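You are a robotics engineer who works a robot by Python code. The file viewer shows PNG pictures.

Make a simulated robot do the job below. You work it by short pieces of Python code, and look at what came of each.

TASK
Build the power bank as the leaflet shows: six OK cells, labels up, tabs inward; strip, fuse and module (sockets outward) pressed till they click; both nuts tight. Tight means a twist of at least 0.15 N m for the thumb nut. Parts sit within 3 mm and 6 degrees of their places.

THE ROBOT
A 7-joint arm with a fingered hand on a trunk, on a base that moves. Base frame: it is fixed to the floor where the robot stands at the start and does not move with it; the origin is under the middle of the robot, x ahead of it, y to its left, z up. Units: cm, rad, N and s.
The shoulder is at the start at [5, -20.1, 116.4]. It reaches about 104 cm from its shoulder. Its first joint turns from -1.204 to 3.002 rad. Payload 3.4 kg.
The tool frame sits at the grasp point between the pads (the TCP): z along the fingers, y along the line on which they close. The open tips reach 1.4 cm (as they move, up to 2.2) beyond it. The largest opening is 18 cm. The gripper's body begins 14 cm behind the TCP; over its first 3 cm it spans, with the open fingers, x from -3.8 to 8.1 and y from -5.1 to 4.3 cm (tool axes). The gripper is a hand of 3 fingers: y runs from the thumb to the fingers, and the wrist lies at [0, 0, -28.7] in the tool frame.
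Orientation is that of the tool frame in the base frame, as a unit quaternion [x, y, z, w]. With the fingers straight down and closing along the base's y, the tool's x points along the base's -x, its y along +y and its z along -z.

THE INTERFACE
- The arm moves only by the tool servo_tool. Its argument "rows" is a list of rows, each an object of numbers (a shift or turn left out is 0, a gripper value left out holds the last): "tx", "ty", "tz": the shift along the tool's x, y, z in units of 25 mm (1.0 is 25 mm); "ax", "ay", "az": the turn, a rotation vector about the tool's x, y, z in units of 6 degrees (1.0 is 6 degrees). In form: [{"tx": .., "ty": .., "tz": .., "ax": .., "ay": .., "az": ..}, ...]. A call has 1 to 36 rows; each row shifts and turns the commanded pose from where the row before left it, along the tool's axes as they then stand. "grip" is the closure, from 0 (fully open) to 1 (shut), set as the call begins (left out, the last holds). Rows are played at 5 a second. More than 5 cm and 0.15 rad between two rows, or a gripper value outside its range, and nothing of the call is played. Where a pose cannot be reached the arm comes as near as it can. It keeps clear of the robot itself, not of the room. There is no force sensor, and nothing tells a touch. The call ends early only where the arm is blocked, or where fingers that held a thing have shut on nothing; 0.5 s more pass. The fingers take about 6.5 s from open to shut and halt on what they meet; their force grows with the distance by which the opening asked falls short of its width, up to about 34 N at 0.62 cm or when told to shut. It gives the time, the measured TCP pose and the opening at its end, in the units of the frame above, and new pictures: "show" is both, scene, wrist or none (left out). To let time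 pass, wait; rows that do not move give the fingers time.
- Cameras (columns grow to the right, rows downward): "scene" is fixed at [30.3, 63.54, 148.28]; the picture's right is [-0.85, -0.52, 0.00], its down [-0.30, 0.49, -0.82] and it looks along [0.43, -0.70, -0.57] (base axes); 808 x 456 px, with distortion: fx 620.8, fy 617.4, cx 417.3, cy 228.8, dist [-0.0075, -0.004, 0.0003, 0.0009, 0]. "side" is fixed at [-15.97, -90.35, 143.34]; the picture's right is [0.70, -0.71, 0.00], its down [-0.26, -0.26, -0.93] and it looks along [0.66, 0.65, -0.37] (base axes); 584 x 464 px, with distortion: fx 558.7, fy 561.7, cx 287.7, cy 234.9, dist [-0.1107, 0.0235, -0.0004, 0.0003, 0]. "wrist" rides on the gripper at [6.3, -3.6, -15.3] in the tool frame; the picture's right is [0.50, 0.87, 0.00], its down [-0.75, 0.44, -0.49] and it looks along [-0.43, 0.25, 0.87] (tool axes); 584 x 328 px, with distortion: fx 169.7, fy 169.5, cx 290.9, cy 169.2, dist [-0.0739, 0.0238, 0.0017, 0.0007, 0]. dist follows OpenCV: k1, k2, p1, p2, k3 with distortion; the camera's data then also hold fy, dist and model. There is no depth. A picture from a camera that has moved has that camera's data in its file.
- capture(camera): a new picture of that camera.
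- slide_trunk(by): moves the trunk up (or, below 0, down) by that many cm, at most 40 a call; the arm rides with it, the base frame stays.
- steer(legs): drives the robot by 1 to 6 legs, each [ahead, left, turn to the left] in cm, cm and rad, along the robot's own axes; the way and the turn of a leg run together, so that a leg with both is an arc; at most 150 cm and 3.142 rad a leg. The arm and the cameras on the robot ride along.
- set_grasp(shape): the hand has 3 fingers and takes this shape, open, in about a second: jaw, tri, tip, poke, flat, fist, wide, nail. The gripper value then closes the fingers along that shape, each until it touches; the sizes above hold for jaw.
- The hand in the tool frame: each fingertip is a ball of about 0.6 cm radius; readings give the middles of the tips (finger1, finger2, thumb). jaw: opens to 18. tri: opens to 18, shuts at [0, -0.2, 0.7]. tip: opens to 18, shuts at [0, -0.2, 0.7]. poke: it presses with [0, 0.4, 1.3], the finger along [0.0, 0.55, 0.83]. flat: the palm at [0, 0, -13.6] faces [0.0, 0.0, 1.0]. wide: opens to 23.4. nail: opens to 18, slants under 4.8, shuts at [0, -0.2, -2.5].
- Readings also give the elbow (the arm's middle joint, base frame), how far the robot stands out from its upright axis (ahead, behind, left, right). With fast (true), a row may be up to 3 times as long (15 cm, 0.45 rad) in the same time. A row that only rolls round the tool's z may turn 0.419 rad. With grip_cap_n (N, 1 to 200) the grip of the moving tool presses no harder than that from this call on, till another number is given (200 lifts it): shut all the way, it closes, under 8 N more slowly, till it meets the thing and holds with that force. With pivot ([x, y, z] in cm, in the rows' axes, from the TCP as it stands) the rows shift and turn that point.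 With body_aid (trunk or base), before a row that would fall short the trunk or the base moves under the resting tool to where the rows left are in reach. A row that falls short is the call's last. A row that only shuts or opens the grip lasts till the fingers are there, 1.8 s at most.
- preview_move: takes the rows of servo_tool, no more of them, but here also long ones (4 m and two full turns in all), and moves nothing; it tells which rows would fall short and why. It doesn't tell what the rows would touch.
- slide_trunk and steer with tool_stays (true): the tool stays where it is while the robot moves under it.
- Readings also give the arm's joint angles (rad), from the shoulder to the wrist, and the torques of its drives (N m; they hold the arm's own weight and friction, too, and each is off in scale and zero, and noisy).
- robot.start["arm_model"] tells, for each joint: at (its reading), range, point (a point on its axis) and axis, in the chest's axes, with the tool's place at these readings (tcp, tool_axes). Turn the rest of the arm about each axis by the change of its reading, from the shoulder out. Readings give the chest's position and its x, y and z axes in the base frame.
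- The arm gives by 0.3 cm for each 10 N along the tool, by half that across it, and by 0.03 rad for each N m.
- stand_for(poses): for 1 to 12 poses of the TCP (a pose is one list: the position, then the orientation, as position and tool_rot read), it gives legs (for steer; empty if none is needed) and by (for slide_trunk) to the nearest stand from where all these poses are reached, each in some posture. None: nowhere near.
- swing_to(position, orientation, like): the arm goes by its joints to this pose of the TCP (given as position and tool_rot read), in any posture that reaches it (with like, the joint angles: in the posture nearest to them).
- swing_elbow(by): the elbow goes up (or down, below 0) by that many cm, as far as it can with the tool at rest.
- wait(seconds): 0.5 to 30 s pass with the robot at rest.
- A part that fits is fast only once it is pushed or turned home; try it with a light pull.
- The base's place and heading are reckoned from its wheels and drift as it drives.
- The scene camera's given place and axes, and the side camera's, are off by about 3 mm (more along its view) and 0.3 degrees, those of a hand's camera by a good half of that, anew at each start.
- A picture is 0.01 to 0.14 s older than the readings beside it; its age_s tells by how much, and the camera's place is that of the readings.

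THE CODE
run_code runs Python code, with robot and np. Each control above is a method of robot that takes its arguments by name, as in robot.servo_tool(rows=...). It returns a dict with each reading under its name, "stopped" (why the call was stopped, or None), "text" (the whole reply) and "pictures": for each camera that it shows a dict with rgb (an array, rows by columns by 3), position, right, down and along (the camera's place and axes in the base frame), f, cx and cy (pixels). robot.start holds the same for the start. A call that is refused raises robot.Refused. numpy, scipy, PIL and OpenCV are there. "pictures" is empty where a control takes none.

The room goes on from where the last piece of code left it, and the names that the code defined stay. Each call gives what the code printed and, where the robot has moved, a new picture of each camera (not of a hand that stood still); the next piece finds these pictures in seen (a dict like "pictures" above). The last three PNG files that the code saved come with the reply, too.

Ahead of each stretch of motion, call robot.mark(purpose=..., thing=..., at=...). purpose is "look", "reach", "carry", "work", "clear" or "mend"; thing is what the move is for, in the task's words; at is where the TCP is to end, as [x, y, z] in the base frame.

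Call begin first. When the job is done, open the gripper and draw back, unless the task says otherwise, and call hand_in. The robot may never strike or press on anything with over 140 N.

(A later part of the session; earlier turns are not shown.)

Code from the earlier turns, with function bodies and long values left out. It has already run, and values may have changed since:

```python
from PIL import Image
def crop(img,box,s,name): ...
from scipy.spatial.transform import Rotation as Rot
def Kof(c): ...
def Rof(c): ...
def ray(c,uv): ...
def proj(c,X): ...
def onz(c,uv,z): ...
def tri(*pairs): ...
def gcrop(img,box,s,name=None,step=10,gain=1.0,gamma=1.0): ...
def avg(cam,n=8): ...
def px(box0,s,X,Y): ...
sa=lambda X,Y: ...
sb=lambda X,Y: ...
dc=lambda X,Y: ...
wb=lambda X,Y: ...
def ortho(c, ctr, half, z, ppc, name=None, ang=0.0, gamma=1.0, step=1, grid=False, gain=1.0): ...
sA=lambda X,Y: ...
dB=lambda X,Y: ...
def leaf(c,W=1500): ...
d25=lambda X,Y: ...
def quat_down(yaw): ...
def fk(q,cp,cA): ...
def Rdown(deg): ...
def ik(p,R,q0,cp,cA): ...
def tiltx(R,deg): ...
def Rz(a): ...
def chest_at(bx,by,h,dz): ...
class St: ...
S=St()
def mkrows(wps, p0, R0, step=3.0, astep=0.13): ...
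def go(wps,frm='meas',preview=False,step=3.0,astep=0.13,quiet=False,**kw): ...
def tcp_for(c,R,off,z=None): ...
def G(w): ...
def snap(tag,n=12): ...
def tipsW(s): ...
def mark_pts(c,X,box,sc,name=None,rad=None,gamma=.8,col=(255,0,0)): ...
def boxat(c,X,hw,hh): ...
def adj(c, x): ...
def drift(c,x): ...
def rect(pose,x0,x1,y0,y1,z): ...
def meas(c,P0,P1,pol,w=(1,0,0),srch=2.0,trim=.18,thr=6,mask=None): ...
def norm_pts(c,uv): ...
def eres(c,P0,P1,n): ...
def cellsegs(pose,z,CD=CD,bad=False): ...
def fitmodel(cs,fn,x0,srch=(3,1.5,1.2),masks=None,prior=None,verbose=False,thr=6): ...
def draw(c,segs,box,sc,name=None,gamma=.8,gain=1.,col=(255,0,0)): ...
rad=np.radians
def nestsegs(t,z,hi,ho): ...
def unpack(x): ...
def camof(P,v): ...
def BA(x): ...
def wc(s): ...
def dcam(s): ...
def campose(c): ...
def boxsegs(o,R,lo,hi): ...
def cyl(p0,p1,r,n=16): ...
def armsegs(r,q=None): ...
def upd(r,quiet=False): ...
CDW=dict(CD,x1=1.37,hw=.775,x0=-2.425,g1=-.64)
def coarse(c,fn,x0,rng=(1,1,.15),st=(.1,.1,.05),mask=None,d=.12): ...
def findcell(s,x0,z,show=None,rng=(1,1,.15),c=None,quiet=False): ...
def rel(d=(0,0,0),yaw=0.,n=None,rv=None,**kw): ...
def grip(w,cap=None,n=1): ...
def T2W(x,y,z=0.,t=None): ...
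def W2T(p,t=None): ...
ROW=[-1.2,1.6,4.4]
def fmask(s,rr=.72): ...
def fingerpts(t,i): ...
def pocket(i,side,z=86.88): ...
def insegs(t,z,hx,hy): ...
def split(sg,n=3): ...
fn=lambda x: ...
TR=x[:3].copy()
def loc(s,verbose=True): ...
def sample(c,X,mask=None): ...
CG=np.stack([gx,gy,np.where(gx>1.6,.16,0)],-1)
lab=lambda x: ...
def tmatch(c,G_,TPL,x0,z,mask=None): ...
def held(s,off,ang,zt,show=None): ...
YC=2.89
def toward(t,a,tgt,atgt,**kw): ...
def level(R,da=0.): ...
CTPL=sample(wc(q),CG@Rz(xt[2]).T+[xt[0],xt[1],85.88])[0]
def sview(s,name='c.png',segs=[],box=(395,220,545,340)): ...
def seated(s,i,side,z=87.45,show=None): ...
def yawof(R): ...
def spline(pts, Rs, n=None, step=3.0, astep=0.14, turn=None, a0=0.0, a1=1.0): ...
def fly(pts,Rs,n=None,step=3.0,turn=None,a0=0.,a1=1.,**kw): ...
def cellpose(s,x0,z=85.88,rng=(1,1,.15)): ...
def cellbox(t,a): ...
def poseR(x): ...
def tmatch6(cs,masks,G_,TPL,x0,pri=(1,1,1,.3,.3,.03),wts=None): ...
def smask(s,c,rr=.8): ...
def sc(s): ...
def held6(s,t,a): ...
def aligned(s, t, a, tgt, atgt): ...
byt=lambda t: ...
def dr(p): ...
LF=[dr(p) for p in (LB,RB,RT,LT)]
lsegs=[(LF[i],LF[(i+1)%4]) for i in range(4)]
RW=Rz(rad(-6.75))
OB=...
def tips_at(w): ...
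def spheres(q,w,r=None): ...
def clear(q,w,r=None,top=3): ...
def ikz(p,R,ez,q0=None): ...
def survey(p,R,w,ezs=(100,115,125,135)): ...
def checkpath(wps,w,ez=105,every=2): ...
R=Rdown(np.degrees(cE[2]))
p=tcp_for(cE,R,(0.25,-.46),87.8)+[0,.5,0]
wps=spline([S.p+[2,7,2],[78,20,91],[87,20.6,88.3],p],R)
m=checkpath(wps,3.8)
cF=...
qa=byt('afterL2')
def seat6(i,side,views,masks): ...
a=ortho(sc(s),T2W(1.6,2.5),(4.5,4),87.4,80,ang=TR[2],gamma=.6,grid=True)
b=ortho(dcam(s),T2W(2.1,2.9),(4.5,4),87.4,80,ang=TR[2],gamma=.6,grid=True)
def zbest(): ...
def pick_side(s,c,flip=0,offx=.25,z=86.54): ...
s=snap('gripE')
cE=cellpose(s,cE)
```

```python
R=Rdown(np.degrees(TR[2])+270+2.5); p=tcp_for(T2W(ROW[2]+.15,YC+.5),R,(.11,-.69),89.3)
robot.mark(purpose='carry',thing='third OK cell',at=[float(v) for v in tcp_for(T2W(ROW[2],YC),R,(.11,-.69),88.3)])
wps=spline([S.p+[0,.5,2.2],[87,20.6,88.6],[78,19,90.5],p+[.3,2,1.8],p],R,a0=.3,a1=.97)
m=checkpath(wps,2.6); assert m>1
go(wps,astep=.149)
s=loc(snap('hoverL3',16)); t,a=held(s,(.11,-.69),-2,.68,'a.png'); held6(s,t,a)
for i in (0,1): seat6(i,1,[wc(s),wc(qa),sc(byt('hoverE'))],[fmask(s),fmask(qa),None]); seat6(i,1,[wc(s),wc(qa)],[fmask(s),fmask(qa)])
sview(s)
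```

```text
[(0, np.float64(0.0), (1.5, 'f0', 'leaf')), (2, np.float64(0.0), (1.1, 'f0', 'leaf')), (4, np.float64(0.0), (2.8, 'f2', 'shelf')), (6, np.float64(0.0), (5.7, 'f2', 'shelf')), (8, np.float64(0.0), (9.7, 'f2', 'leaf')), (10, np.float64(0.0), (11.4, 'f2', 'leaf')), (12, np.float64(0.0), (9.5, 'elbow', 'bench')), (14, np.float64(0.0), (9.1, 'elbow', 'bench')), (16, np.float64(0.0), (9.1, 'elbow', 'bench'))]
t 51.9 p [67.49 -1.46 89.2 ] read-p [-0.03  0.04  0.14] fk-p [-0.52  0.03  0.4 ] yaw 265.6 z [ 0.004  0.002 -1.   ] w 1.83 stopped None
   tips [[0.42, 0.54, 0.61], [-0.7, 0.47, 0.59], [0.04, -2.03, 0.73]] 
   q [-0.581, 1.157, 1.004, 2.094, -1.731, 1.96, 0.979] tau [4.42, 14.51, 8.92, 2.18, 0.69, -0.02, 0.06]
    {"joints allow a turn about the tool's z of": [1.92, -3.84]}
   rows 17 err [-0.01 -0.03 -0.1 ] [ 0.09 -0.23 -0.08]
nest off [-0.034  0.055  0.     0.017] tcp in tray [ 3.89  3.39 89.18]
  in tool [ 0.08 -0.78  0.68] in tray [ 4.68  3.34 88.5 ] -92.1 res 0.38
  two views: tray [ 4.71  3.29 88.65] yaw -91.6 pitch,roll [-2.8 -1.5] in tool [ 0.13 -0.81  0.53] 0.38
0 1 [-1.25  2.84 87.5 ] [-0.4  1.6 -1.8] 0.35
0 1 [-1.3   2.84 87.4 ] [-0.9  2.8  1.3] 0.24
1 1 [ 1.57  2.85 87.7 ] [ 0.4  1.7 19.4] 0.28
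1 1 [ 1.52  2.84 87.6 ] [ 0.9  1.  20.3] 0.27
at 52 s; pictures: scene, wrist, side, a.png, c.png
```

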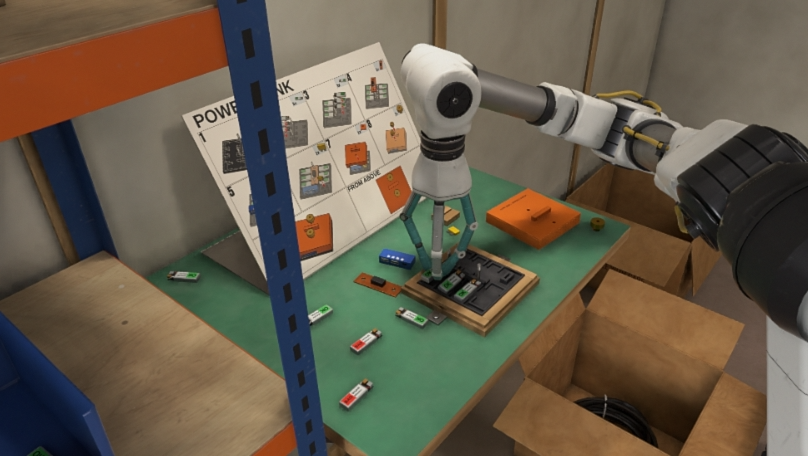

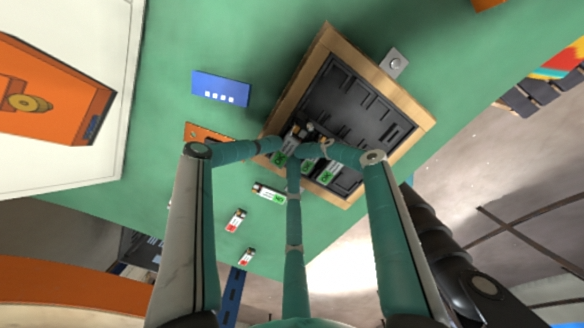

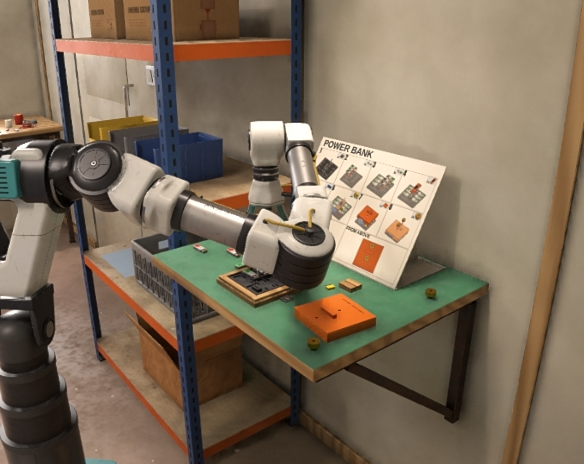

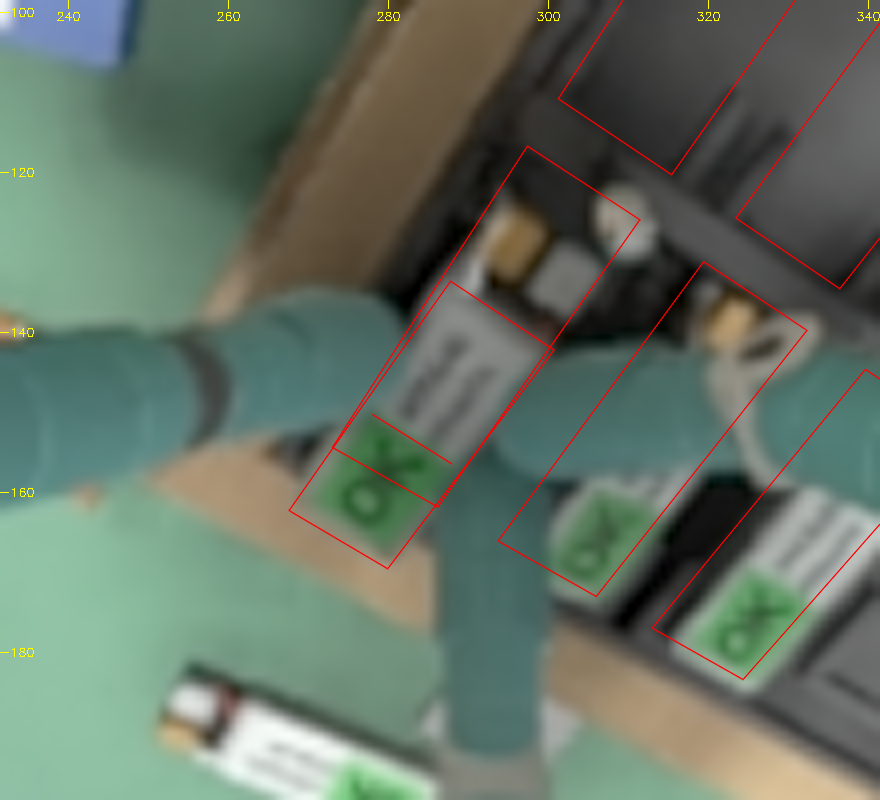

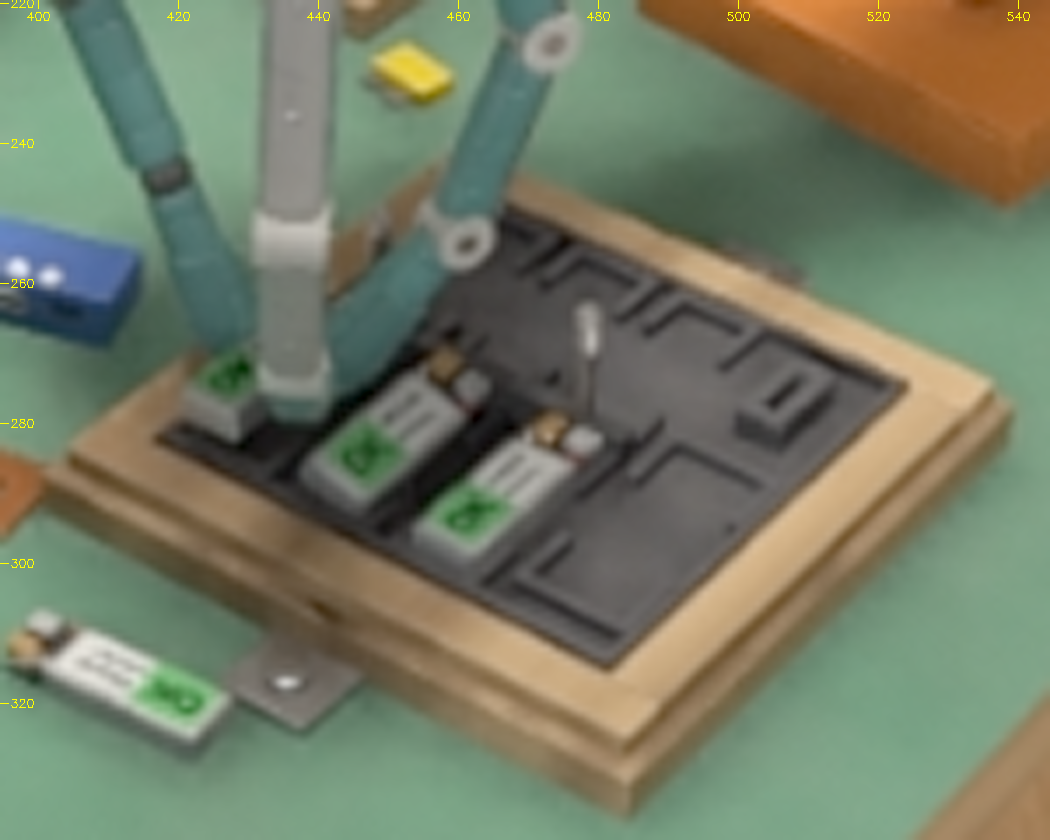

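```python
ROW=[-1.19,1.6,4.38]; YC=2.86
PK=sum([pocket(i,k,87.08) for i in range(3) for k in (1,-1)],[])
t,a=held(s,(.11,-.75),-2,.63)
p1,R=aligned(s,t,a,(4.6,YC+.1,88.05),-90); p2,_=aligned(s,t,a,(4.03,YC+.1,88.05),-90); p3,_=aligned(s,t,a,(ROW[2],YC,88.07),-90)
robot.mark(purpose='mend',thing='second OK cell',at=[float(v) for v in p2])
go([(p1,R,.35),(p2,R,.2),(p2,R),(p3,R,.3)])
s=loc(snap('preL3',16)); t,a=held(s,(.11,-.75),-2,.63,'a.png'); held6(s,t,a)
def seatchk(s,lst):
    for i,k in lst: seat6(i,k,[wc(s),sc(s)],[fmask(s),smask(s,sc(s))])
seatchk(s,[(0,1),(1,1)])
sview(s)
```

```text
in tool [ 0.1  -0.79  0.63] in tray [ 4.69  3.32 88.55] -92.1 res 0.39
move [-0.13 -0.38 -0.5 ] 2.1
move [-0.7  -0.31 -0.5 ] 2.1
move [-0.36 -0.45 -0.48] 2.1
t 53.9 p [67.01 -1.93 88.73] read-p [ 0.13  0.08 -0.01] fk-p [-0.46  0.09  0.33] yaw 267.7 z [ 0.002  0.002 -1.   ] w 1.83 stopped None
   tips [[0.42, 0.54, 0.61], [-0.7, 0.47, 0.59], [0.04, -2.03, 0.73]] 
   q [-0.74, 1.173, 1.1, 2.101, -1.698, 1.887, 0.944] tau [4.82, 12.75, 8.62, 1.52, 0.62, -0.2, -0.08]
    {"joints allow a turn about the tool's z of": [2.094, -3.84]}
   rows 8 err [-0.12 -0.02  0.02] [ 0.01  0.1  -0.06]
nest off [-0.123  0.011 -0.001  0.049] tcp in tray [ 3.54  2.93 88.69]
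  in tool [ 0.1  -0.79  0.63] in tray [ 4.34  2.89 88.06] -89.8 res 0.43
  two views: tray [ 4.37  2.85 88.2 ] yaw -89.3 pitch,roll [-4.  -2.5] in tool [ 0.14 -0.82  0.49] 0.43
0 1 [-1.26  2.81 87.49] [-1.1  2.2 -2.7] 0.4
1 1 [ 1.57  2.79 87.5 ] [-1.1  3.2 -6.9] 0.41
at 54 s; pictures: scene, wrist, side, a.png, c.png
```

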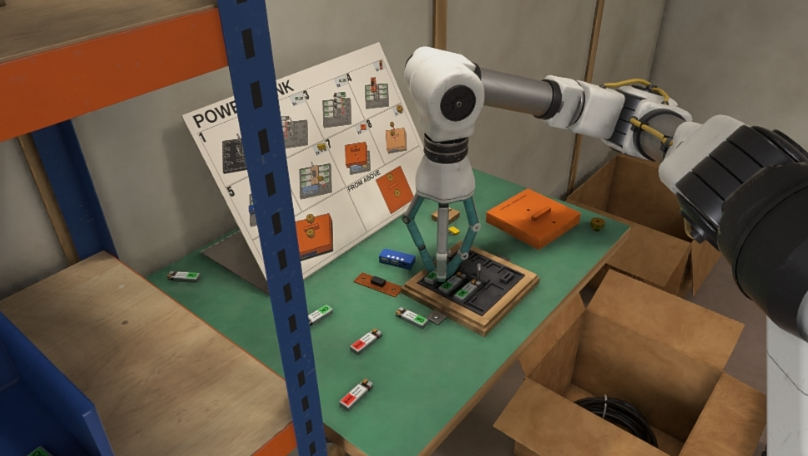

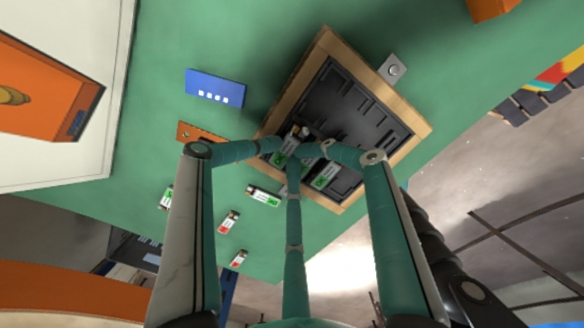

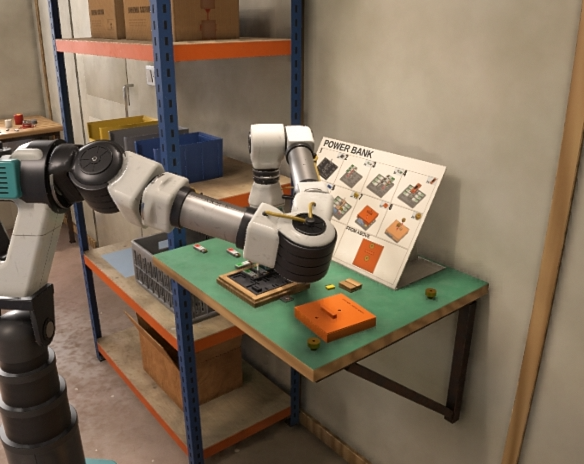

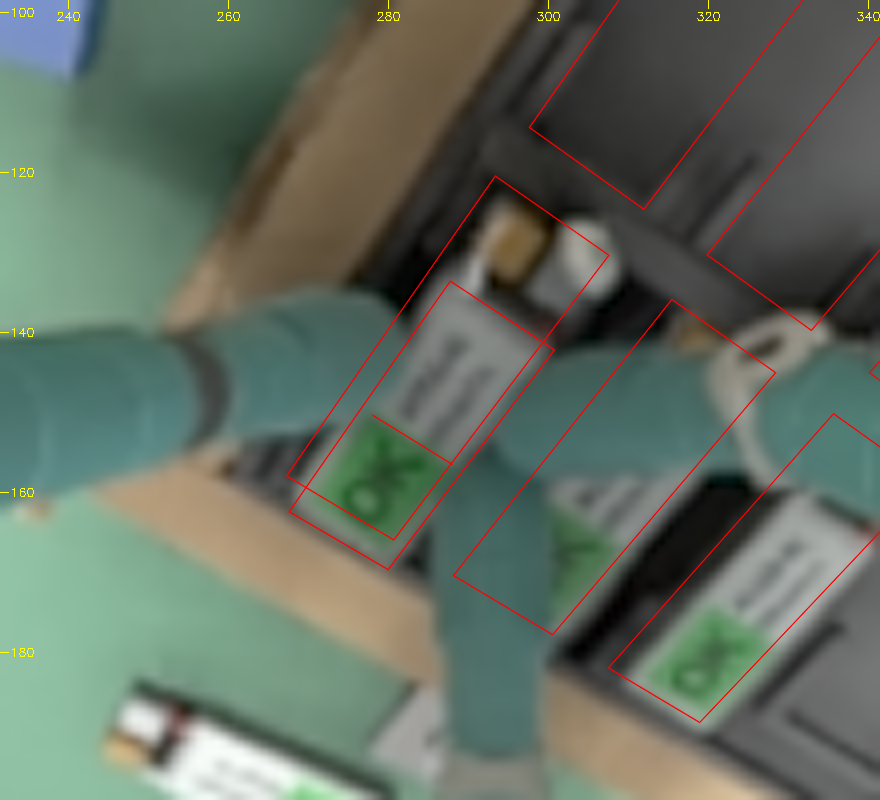

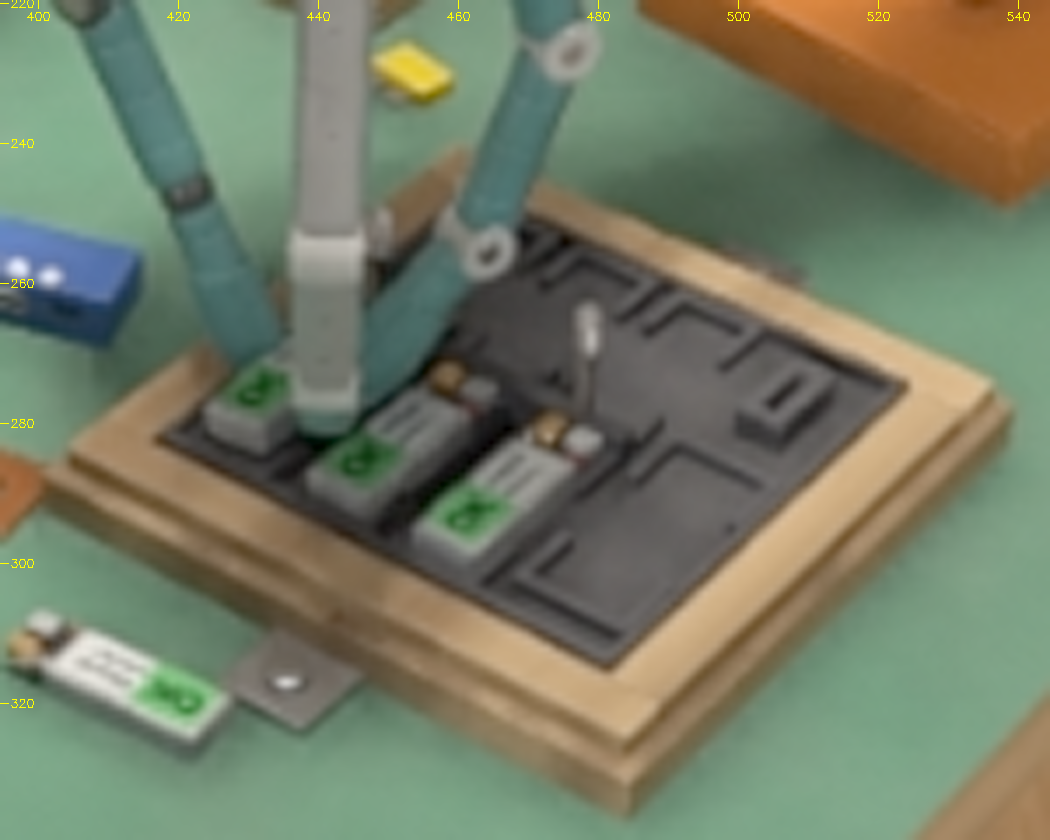

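```python
p,R=aligned(s,t,a,(ROW[2],YC+.02,87.56),-90)
robot.mark(purpose='carry',thing='third OK cell',at=[float(v) for v in p])
go([(p,R,.18)])
s=loc(snap('inL3',16)); t,a=held(s,(.11,-.75),-2,.63,'a.png'); held6(s,t,a); seatchk(s,[(1,1)]); sview(s)
```

```text
move [ 0.04 -0.01 -0.5 ] -0.2
t 54.7 p [67.16 -1.9  88.5 ] read-p [-0.14 -0.   -0.05] fk-p [-0.55  0.02  0.29] yaw 267.8 z [ 0.004  0.004 -1.   ] w 1.89 stopped None
   tips [[0.42, 0.54, 0.61], [-0.7, 0.47, 0.59], [0.04, -2.03, 0.73]] 
   q [-0.742, 1.168, 1.096, 2.103, -1.707, 1.88, 0.939] tau [2.88, 11.08, 7.28, 1.25, 0.19, -0.07, -0.01]
    {"joints allow a turn about the tool's z of": [2.094, -3.84]}
   rows 3 err [0.11 0.04 0.26] [ 0.1  -0.12  0.31]
nest off [0.002 0.051 0.    0.063] tcp in tray [ 3.57  2.91 88.44]
  in tool [ 0.1  -0.78  0.63] in tray [ 4.36  2.88 87.81] -89.6 res 0.41
  two views: tray [ 4.38  2.85 87.9 ] yaw -89.3 pitch,roll [-2.7 -1.5] in tool [ 0.13 -0.8   0.54] 0.39
1 1 [ 1.56  2.79 87.52] [-1.3  4.2 -5.7] 0.39
at 55 s; pictures: scene, wrist, side, a.png, c.png
```

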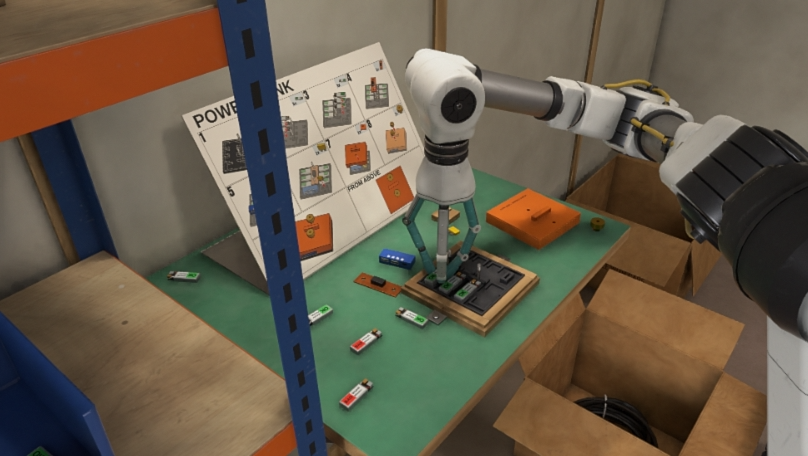

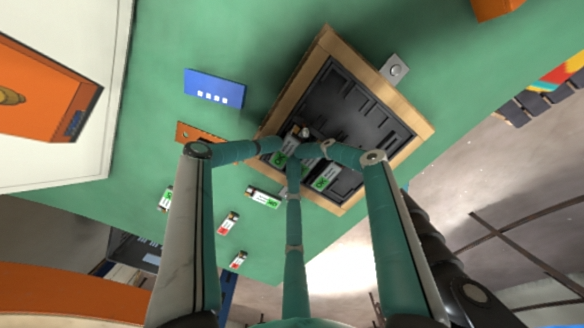

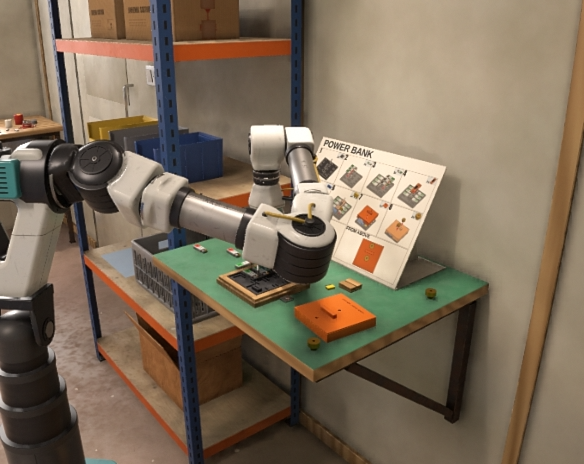

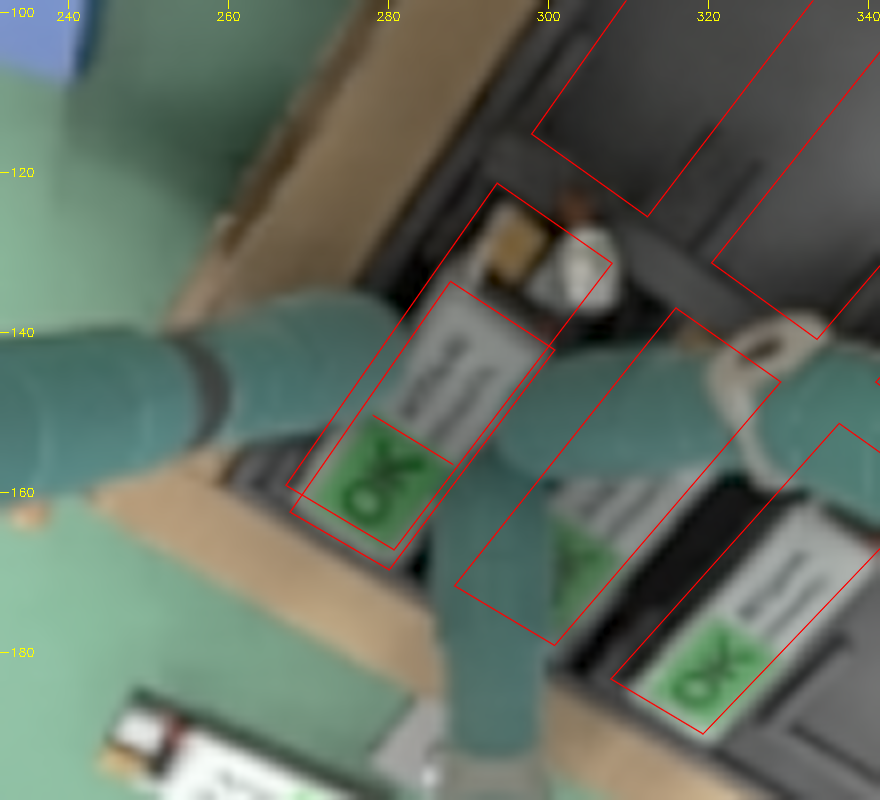

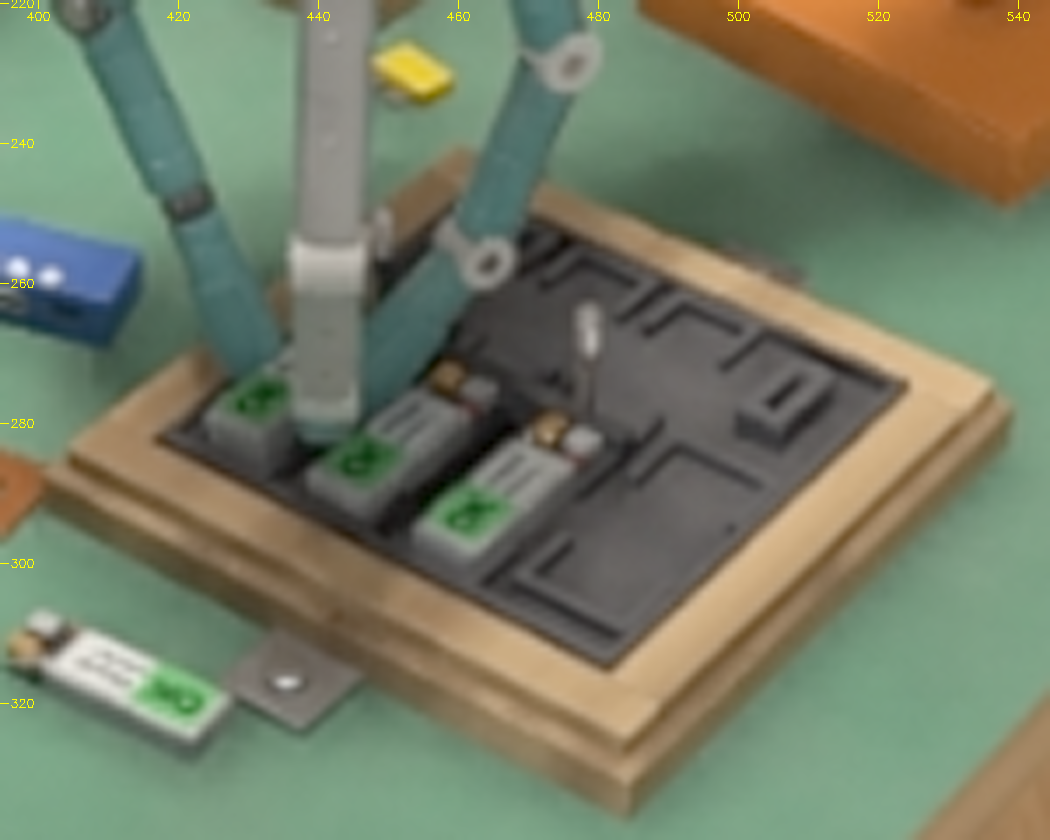

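```python
def release(w,relief,out=(0,.5,3.0),thing='cell'):
    p=S.p.copy()+[0,0,relief]
    robot.mark(purpose='clear',thing=thing,at=[float(v) for v in S.p+out])
    rel((0,0,relief),quiet=True); p=S.p.copy()
    go([(p,None),(p,None),(p,None),(p+[0,0,.05],None),(p+[0,0,.3],None),(p+[0,0,1.2],None),(p+np.array(out),None)],grip=G(w))
release(2.5,.24,thing='third OK cell')
s=loc(snap('afterL3',16)); seatchk(s,[(0,1),(1,1),(2,1)])
ortho(wc(s),TR,6.5,87.4,60,'a.png',ang=TR[2],gamma=.7,gain=1.3,grid=True)
sview(s)
```

```text
t 58.0 p [67.08 -1.45 91.35] read-p [0.02 0.04 0.12] fk-p [-0.54  0.13  0.44] yaw 267.7 z [ 0.002  0.003 -1.   ] w 2.54 stopped None
   tips [[1.59, 0.89, 0.69], [-1.64, 0.94, 0.69], [0.02, -1.82, 0.68]] 
   q [-0.709, 1.21, 1.133, 2.098, -1.653, 1.939, 0.974] tau [5.2, 13.38, 8.36, 1.22, 0.66, -0.1, -0.02]
    {"joints allow a turn about the tool's z of": [1.92, -3.84]}
   rows 7 err [-0.08 -0.05 -0.16] [ 0.01  0.13 -0.09]
nest off [-0.037  0.007  0.001 -0.037] tcp in tray [ 3.48  3.4  91.38]
0 1 [-1.24  2.8  87.49] [-0.7  2.9 -3. ] 0.35
1 1 [ 1.55  2.81 87.5 ] [-1.   2.6 -3. ] 0.32
2 1 [ 4.36  2.87 87.53] [-1.   0.4 -2.5] 0.27
at 58 s; pictures: scene, wrist, side, a.png, c.png
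```

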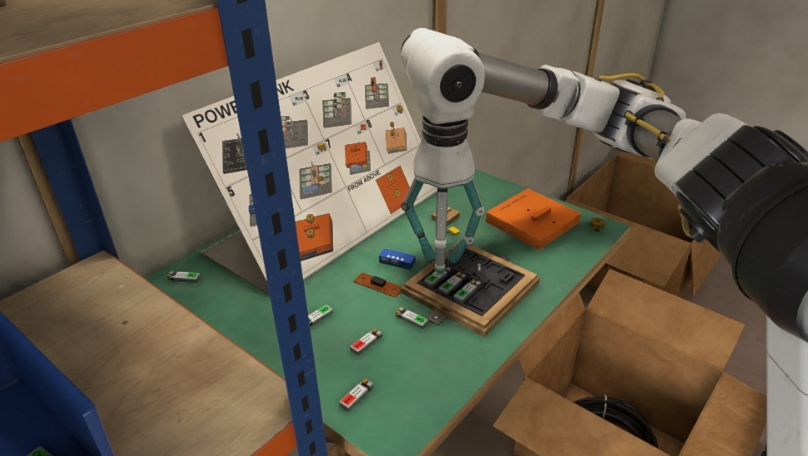

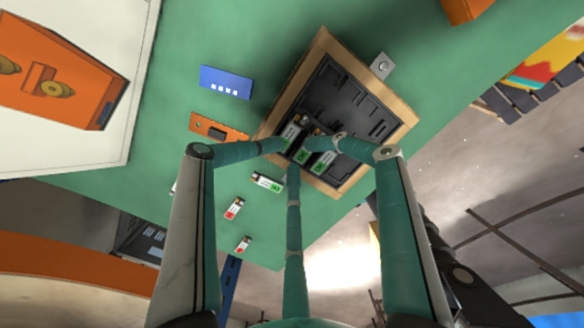

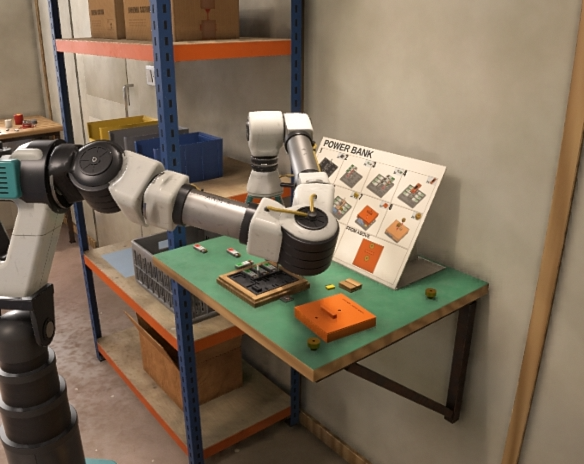

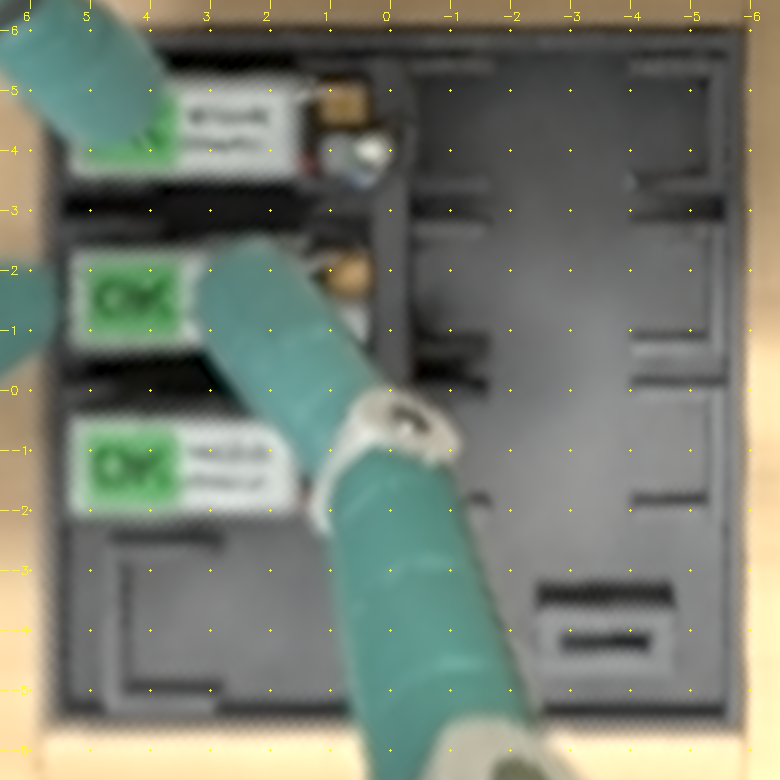

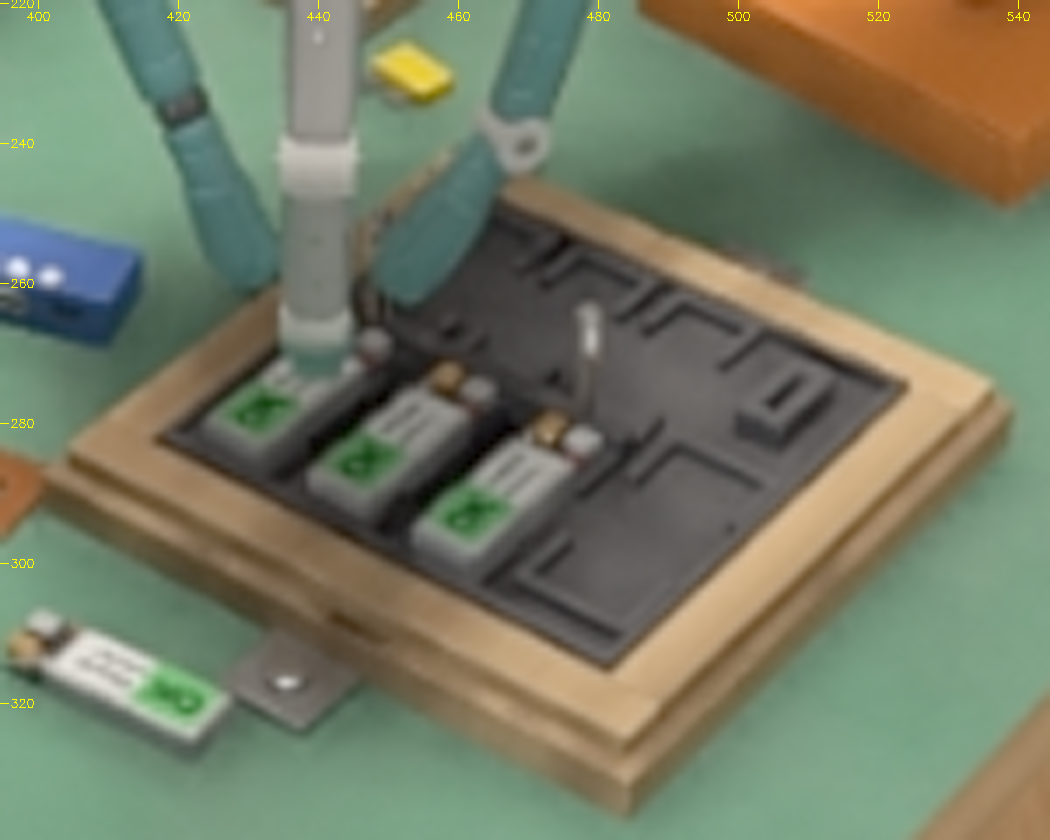

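```python
FD=np.array([[.866,.5,0],[-.866,.5,0],[0,-1,0]])
def pinchR(free,h,al,roll=0.):
    # finger `free` points along heading h and is raised; the wrist leans back by al, and to the left by roll
    R=Rdown(h+[30,150,270][free]); fw=np.array([np.cos(rad(h)),np.sin(rad(h)),0]); lf=np.cross([0,0,1],fw)
    return Rot.from_rotvec(-fw*rad(roll)).as_matrix()@Rot.from_rotvec(-lf*rad(al)).as_matrix()@R
def pinchP(X,R,free,r): return np.array(X,float)-R@(-FD[free]*r/2+[0,0,.7])
cF=np.array([103.27,17.82,rad(27)])
for free in (0,1):
  for al in (25,33):
    for h in (5,-3,-10):
      for roll in (0,5):
        R=pinchR(free,h,al,roll); p=pinchP([*cF[:2],85.72],R,free,1.65); q,e=ikz(p,R,115)
        print(free,al,h,roll,q.round(1),round(e,1),clear(q,3.6))
```

```text
0 25 5 0 [-1.2  2.1  1.   1.1 -1.6  1.  -1.4] 0.0 [(0.1, 'hand', 'leaf'), (1.2, 'f0', 'wall'), (1.7, 'wrist', 'leaf')]
0 25 5 5 [-1.2  2.1  1.   1.1 -1.6  1.1 -1.3] 0.0 [(1.0, 'hand', 'leaf'), (1.3, 'f0', 'wall'), (2.4, 'f1', 'leaf')]
0 25 -3 0 [-1.2  2.1  1.   1.1 -1.6  1.1 -1.2] 0.0 [(0.7, 'hand', 'leaf'), (1.1, 'f0', 'wall'), (2.1, 'f1', 'leaf')]
0 25 -3 5 [-1.2  2.2  0.9  1.  -1.6  1.1 -1.2] 0.0 [(1.2, 'f0', 'wall'), (1.8, 'hand', 'leaf'), (1.9, 'cam', 'rpost')]
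0 25 -10 0 [-1.2  2.2  0.9  1.1 -1.6  1.1 -1.1] 0.0 [(1.1, 'f0', 'wall'), (1.5, 'hand', 'leaf'), (1.6, 'cam', 'rpost')]
0 25 -10 5 [-1.2  2.2  0.9  1.  -1.6  1.1 -1.1] 0.0 [(0.9, 'cam', 'rpost'), (1.1, 'f0', 'wall'), (2.2, 'f2', 'shelf')]
0 33 5 0 [-1.2  2.   1.   1.3 -1.8  1.  -1.2] 0.0 [(-0.7, 'hand', 'leaf'), (1.0, 'f1', 'leaf'), (1.9, 'f0', 'wall')]
0 33 5 5 [-1.2  2.1  1.   1.3 -1.9  1.  -1.2] 0.0 [(0.3, 'hand', 'leaf'), (1.6, 'f1', 'leaf'), (1.9, 'f0', 'wall')]
0 33 -3 0 [-1.2  2.1  1.   1.3 -1.9  1.  -1. ] 0.0 [(0.5, 'hand', 'leaf'), (1.6, 'f1', 'leaf'), (1.8, 'f0', 'wall')]
0 33 -3 5 [-1.2  2.1  1.   1.2 -1.9  1.1 -1. ] 0.0 [(1.6, 'hand', 'leaf'), (1.8, 'f0', 'wall'), (2.4, 'f1', 'leaf')]
0 33 -10 0 [-1.2  2.1  1.   1.2 -1.9  1.1 -0.9] 0.0 [(1.5, 'hand', 'leaf'), (1.8, 'f0', 'wall'), (2.3, 'f1', 'leaf')]
0 33 -10 5 [-1.2  2.2  1.   1.2 -1.8  1.1 -0.9] 0.0 [(1.8, 'f0', 'wall'), (2.2, 'f2', 'shelf'), (2.7, 'hand', 'leaf')]
1 25 5 0 [-1.2  2.1  1.   1.1 -1.6  1.   2.8] 0.0 [(0.1, 'hand', 'leaf'), (1.2, 'f1', 'wall'), (1.7, 'wrist', 'leaf')]
1 25 5 5 [-1.2  2.1  1.   1.1 -1.6  1.1  2.8] 0.0 [(1.0, 'hand', 'leaf'), (1.3, 'f1', 'wall'), (2.4, 'f2', 'leaf')]
1 25 -3 0 [-1.2  2.1  1.   1.1 -1.6  1.1  3. ] 0.0 [(0.7, 'hand', 'leaf'), (1.1, 'f1', 'wall'), (2.1, 'f2', 'leaf')]
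1 25 -3 5 [-1.2  2.2  0.9  1.  -1.6  1.1  3. ] 0.0 [(1.2, 'f1', 'wall'), (1.8, 'hand', 'leaf'), (2.8, 'f0', 'shelf')]
1 25 -10 0 [-1.2  2.2  0.9  1.1 -1.6  1.1  3.1] 0.0 [(1.1, 'f1', 'wall'), (1.5, 'hand', 'leaf'), (2.6, 'f2', 'leaf')]
1 25 -10 5 [-1.2  2.2  0.9  1.  -1.6  1.1  3.1] 0.0 [(1.1, 'f1', 'wall'), (2.2, 'f0', 'shelf'), (2.7, 'hand', 'leaf')]
1 33 5 0 [-1.2  2.   1.   1.3 -1.8  1.   3. ] 0.0 [(-0.7, 'hand', 'leaf'), (1.0, 'f2', 'leaf'), (1.9, 'f1', 'wall')]
1 33 5 5 [-1.2  2.1  1.   1.3 -1.9  1.   3. ] 0.0 [(0.3, 'hand', 'leaf'), (1.6, 'f2', 'leaf'), (1.9, 'f1', 'wall')]
1 33 -3 0 [-1.2  2.1  1.   1.3 -1.9  1.   3.2] 0.0 [(0.5, 'hand', 'leaf'), (1.6, 'f2', 'leaf'), (1.8, 'f1', 'wall')]
1 33 -3 5 [-1.2  2.1  1.   1.2 -1.9  1.1  3.2] 0.0 [(1.6, 'hand', 'leaf'), (1.8, 'f1', 'wall'), (2.4, 'f2', 'leaf')]
1 33 -10 0 [-1.2  2.1  1.   1.2 -1.9  1.1  3.3] 0.0 [(1.5, 'hand', 'leaf'), (1.8, 'f1', 'wall'), (2.3, 'f2', 'leaf')]
1 33 -10 5 [-1.2  2.2  1.   1.2 -1.8  1.1  3.3] 0.0 [(1.8, 'f1', 'wall'), (2.2, 'f0', 'shelf'), (2.7, 'hand', 'leaf')]
at 58 s; pictures: none, as the robot has not moved
```

```python
RF=pinchR(0,-7,30,2); XF=np.array([cF[0]-.45,cF[1],85.68])
pF=pinchP(XF,RF,0,2.4); survey(pF,RF,3.6,(110,130)); survey(pF+[-.3,.3,1.3],RF,3.6,(110,130))
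for h in (83,60):
    Rp=pinchR(0,h,30,2); pp=pinchP(T2W(ROW[1],-YC,87.3),Rp,0,1.2); survey(pp,Rp,1.5,(80,100,120,140))
ph=pF+[-.3,.3,1.4]
wps=spline([S.p+[1,7,2],[78,19,92],[90,21,88.6],[97,20,88.2],ph],RF,turn=115,a0=.05,a1=.72)
checkpath(wps,3.6,every=1); go(wps,preview=True,astep=.149)
```

```text
[-1.15  2.14  0.98  1.16 -1.77  1.1  -1.  ] 0.01 [ 67.  -6. 122.] [(1.6, 'hand', 'leaf'), (1.7, 'f0', 'wall'), (2.3, 'f1', 'leaf')]
   [-0.87  2.39  0.27  1.17 -1.29  0.77 -1.02] 0.0 [ 66.  -0. 130.] [(1.6, 'hand', 'leaf'), (1.7, 'f0', 'wall'), (2.3, 'f1', 'leaf')]
   [-1.15  2.13  1.03  1.18 -1.79  1.14 -1.01] 0.01 [ 67.  -6. 122.] [(1.8, 'hand', 'leaf'), (2.0, 'f0', 'wall'), (2.1, 'f1', 'leaf')]
   [-0.86  2.36  0.34  1.18 -1.35  0.83 -1.01] 0.0 [ 66.  -1. 130.] [(1.8, 'hand', 'leaf'), (2.0, 'f0', 'wall'), (2.1, 'f1', 'leaf')]
   [-0.47  0.6   1.34  2.02 -1.66  2.01  3.1 ] 0.03 [ 34. -26.  91.] [(-5.3, 'elbow', 'bench'), (-2.8, 'upper', 'bench'), (2.6, 'fore', 'bench')]
   [-0.88  0.68  1.34  2.02 -1.46  1.65  3.1 ] 0.0 [ 31. -33. 100.] [(4.1, 'elbow', 'bench'), (6.6, 'upper', 'bench'), (9.8, 'fore', 'bench')]
   [-1.15  0.71  1.37  2.02 -1.33  1.42  3.06] 0.01 [ 29. -35. 107.] [(10.7, 'hand', 'bench'), (11.4, 'elbow', 'bench'), (13.9, 'upper', 'bench')]
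   [-1.15  0.72  1.37  2.02 -1.33  1.42  3.06] 0.03 [ 29. -35. 107.] [(10.7, 'hand', 'bench'), (11.4, 'elbow', 'bench'), (13.9, 'upper', 'bench')]
   [-0.39  0.47  1.41  2.19 -1.8   2.01  3.44] 0.02 [ 32. -23.  87.] [(-8.6, 'elbow', 'bench'), (-6.1, 'upper', 'bench'), (0.4, 'fore', 'bench')]
   [-0.93  0.57  1.39  2.19 -1.57  1.5   3.5 ] 0.0 [ 26. -33. 100.] [(4.1, 'elbow', 'bench'), (6.6, 'upper', 'bench'), (10.1, 'fore', 'bench')]
   [-1.15  0.6   1.4   2.19 -1.48  1.3   3.49] 0.01 [ 25. -35. 106.] [(10.5, 'elbow', 'bench'), (10.7, 'hand', 'bench'), (13.0, 'upper', 'bench')]
   [-1.15  0.6   1.4   2.19 -1.48  1.3   3.49] 0.03 [ 25. -35. 106.] [(10.5, 'elbow', 'bench'), (10.7, 'hand', 'bench'), (13.0, 'upper', 'bench')]
[(0, np.float64(0.0), (10.1, 'elbow', 'bench')), (1, np.float64(0.0), (11.3, 'elbow', 'bench')), (2, np.float64(0.0), (12.7, 'elbow', 'bench')), (3, np.float64(0.0), (14.0, 'elbow', 'bench')), (4, np.float64(0.0), (14.4, 'f2', 'leaf')), (5, np.float64(0.0), (14.0, 'f2', 'leaf')), (6, np.float64(0.0), (11.2, 'wrist', 'post')), (7, np.float64(0.0), (8.6, 'wrist', 'post')), (8, np.float64(0.0), (6.3, 'wrist', 'post')), (9, np.float64(0.0), (4.7, 'wrist', 'post')), (10, np.float64(0.0), (3.9, 'wrist', 'post')), (11, np.float64(0.0), (2.5, 'f2', 'shelf')), (12, np.float64(0.0), (1.4, 'f2', 'shelf')), (13, np.float64(0.0), (0.9, 'f2', 'shelf')), (14, np.float64(0.0), (0.8, 'f2', 'shelf')), (15, np.float64(0.0), (1.1, 'f2', 'shelf')), (16, np.float64(0.0), (1.3, 'f2', 'shelf')), (17, np.float64(0.0), (1.4, 'f2', 'shelf')), (18, np.float64(0.0), (1.1, 'f1', 'leaf')), (19, np.float64(0.0), (1.1, 'f1', 'leaf')), (20, np.float64(0.0), (1.5, 'f1', 'leaf')), (21, np.float64(0.0), (1.9, 'f1', 'leaf')), (22, np.float64(0.0), (1.8, 'hand', 'leaf'))]
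23 every row is in reach
fingertips at the last pose, as now bent (base frame): [[105.2, 18.0, 88.8], [102.6, 16.6, 87.5], [103.0, 19.8, 87.4]]
at 58 s; pictures: scene, wrist, side
```

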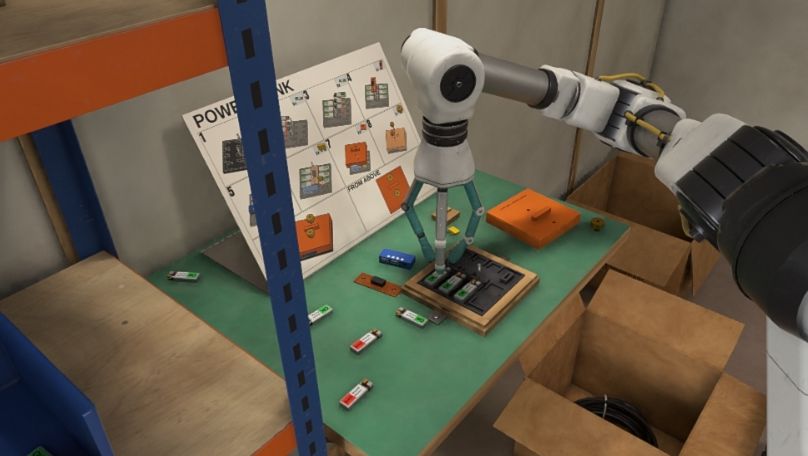

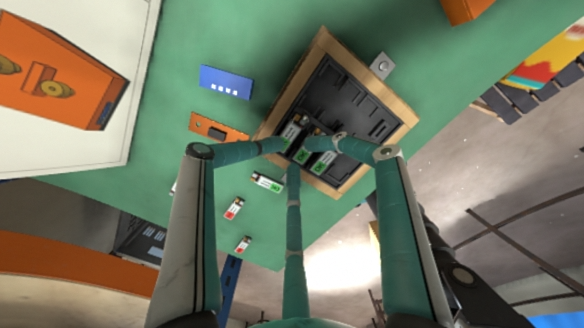

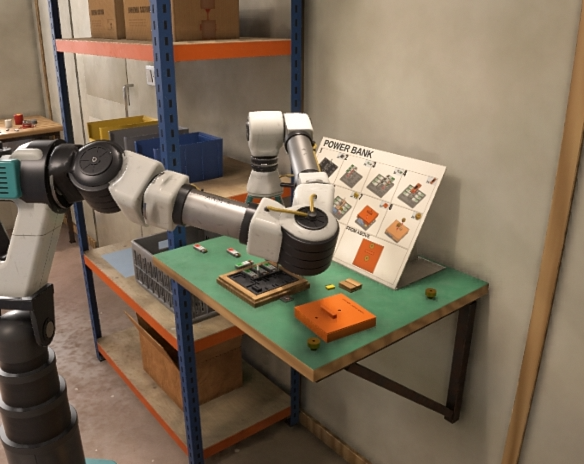

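```python
def handpts(w):
    L=[]
    for i,t in enumerate(tips_at(w)):
        for j,X in enumerate(fingerpts(t,i)): L.append((*X,.7 if j<6 else .95))
    for a in np.arange(0,360,30):
        d=np.array([np.cos(rad(a)),np.sin(rad(a)),0]); rr=5.0 if a%120==30 else 4.5
        for z,k in ((-14.7,rr),(-17,rr-.6),(-20,3.3),(-23,3.1),(-26,4),(-29,4),(-31.5,4)): L.append((*(d*(k-1)+[0,0,z]),1.))
    L.append((6.6,-3.8,-16.2,1.9)); return np.array(L)
def hclear(p,R,H):
    X=p+H[:,:3]@R.T; d=[]
    for k,(o,lo,hi) in OB.items():
        Y=(X-o)@RW; d.append(np.linalg.norm(Y-np.clip(Y,lo,hi),axis=1))
    e1=LF[1]-LF[0]; e2=LF[3]-LF[0]; Y=X-LF[0]
    d.append(np.linalg.norm(Y-np.clip(Y@e1/(e1@e1),0,1)[:,None]*e1-np.clip(Y@e2/(e2@e2),0,1)[:,None]*e2,axis=1)-.2)
    return (np.array(d)-H[:,3]).min()
H=handpts(3.6); print(ph)
for z in (87.3,88,90,93):
    print(z,[(x,)+max((round(float(hclear(np.array([x,y,z]),RF,H)),1),round(float(y),1)) for y in np.arange(16,25,.2)) for x in (84,88,91,94,96,98,100,102)])
```

```text
[103.20919872  18.07777376  88.28547033]
87.3 [(84, 4.0, 18.8), (88, 2.6, 19.8), (91, 1.9, 20.2), (94, 1.6, 20.0), (96, 1.4, 20.0), (98, 1.3, 20.0), (100, 1.7, 19.2), (102, 2.2, 18.6)]
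88 [(84, 4.1, 18.8), (88, 2.6, 19.8), (91, 2.0, 20.0), (94, 1.6, 20.0), (96, 1.4, 20.0), (98, 1.3, 20.0), (100, 1.6, 19.4), (102, 2.0, 18.8)]
90 [(84, 4.4, 18.4), (88, 3.0, 19.4), (91, 2.2, 19.8), (94, 1.7, 20.0), (96, 1.5, 20.0), (98, 1.3, 20.0), (100, 1.4, 19.6), (102, 1.8, 19.0)]
93 [(84, 5.2, 18.0), (88, 3.8, 19.2), (91, 2.9, 19.8), (94, 2.2, 20.2), (96, 2.0, 20.2), (98, 1.8, 20.0), (100, 1.6, 20.0), (102, 1.8, 19.6)]
at 58 s; pictures: none, as the robot has not moved
```

```python
ph=pF+[-.5,.5,1.4]
wps=spline([S.p+[1,6,2],[78,17.5,92],[88,20,89],[99.5,20.3,88.4],ph],RF,turn=115,a0=.05,a1=.68)
m=checkpath(wps,3.6,every=2); print(m)
assert m>1.05
robot.mark(purpose='reach',thing='fourth OK cell',at=[float(v) for v in pF])
go(wps,astep=.149,grip=G(3.6))
s=snap('hoverF'); cF=cellpose(s,cF); print(clear(np.array(S.r['joint angles']),3.6)); print(tipsW(s).round(2))
draw(wc(s),cellsegs(cF,85.88,CDW),(230,100,360,200),7,'a.png',gamma=.6)
mark_pts(sc(s),tipsW(s),boxat(s['S'],s['p'],60,50),7,'b.png',.62,gamma=.55)
```

```text
[(0, np.float64(0.0), (10.1, 'elbow', 'bench')), (2, np.float64(0.0), (12.7, 'elbow', 'bench')), (4, np.float64(0.0), (14.3, 'f2', 'leaf')), (6, np.float64(0.0), (12.2, 'wrist', 'post')), (8, np.float64(0.0), (7.5, 'wrist', 'post')), (10, np.float64(0.0), (4.5, 'wrist', 'post')), (12, np.float64(0.0), (2.9, 'f2', 'shelf')), (14, np.float64(0.0), (2.1, 'f2', 'shelf')), (16, np.float64(0.0), (2.0, 'f2', 'shelf')), (18, np.float64(0.0), (1.4, 'f2', 'shelf')), (20, np.float64(0.0), (1.4, 'f2', 'shelf')), (22, np.float64(0.0), (2.0, 'f2', 'shelf')), (23, np.float64(0.0), (2.0, 'hand', 'leaf'))]
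1.4
t 63.2 p [103.16  18.25  88.56] read-p [ 0.    0.09 -0.09] fk-p [-0.32  0.34  0.45] yaw 27.3 z [ 0.495 -0.091 -0.864] w 3.71 stopped None
   tips [[2.1, 1.19, 0.72], [-2.17, 1.18, 0.72], [0.0, -2.41, 0.67]] 
   q [-0.965, 2.211, 0.684, 1.197, -1.623, 1.014, -0.969] tau [21.76, 7.99, 8.13, -3.07, 0.25, -0.43, -0.04]
    {"joints allow a turn about the tool's z of": [4.014, -1.92]}
   rows 24 err [ 0.15 -0.02  0.27] [ 0.09 -0.14 -0.11]
cell [103.42  17.79] 27.4 in tool [-1.1  -0.24  2.49] res 0.31
[(2.0, 'f0', 'wall'), (2.1, 'hand', 'leaf'), (2.3, 'f1', 'leaf')]
[[105.59  17.99  89.15]
 [102.14  16.22  87.36]
 [102.71  20.37  87.31]]
at 63 s; pictures: scene, wrist, side, a.png, b.png
```

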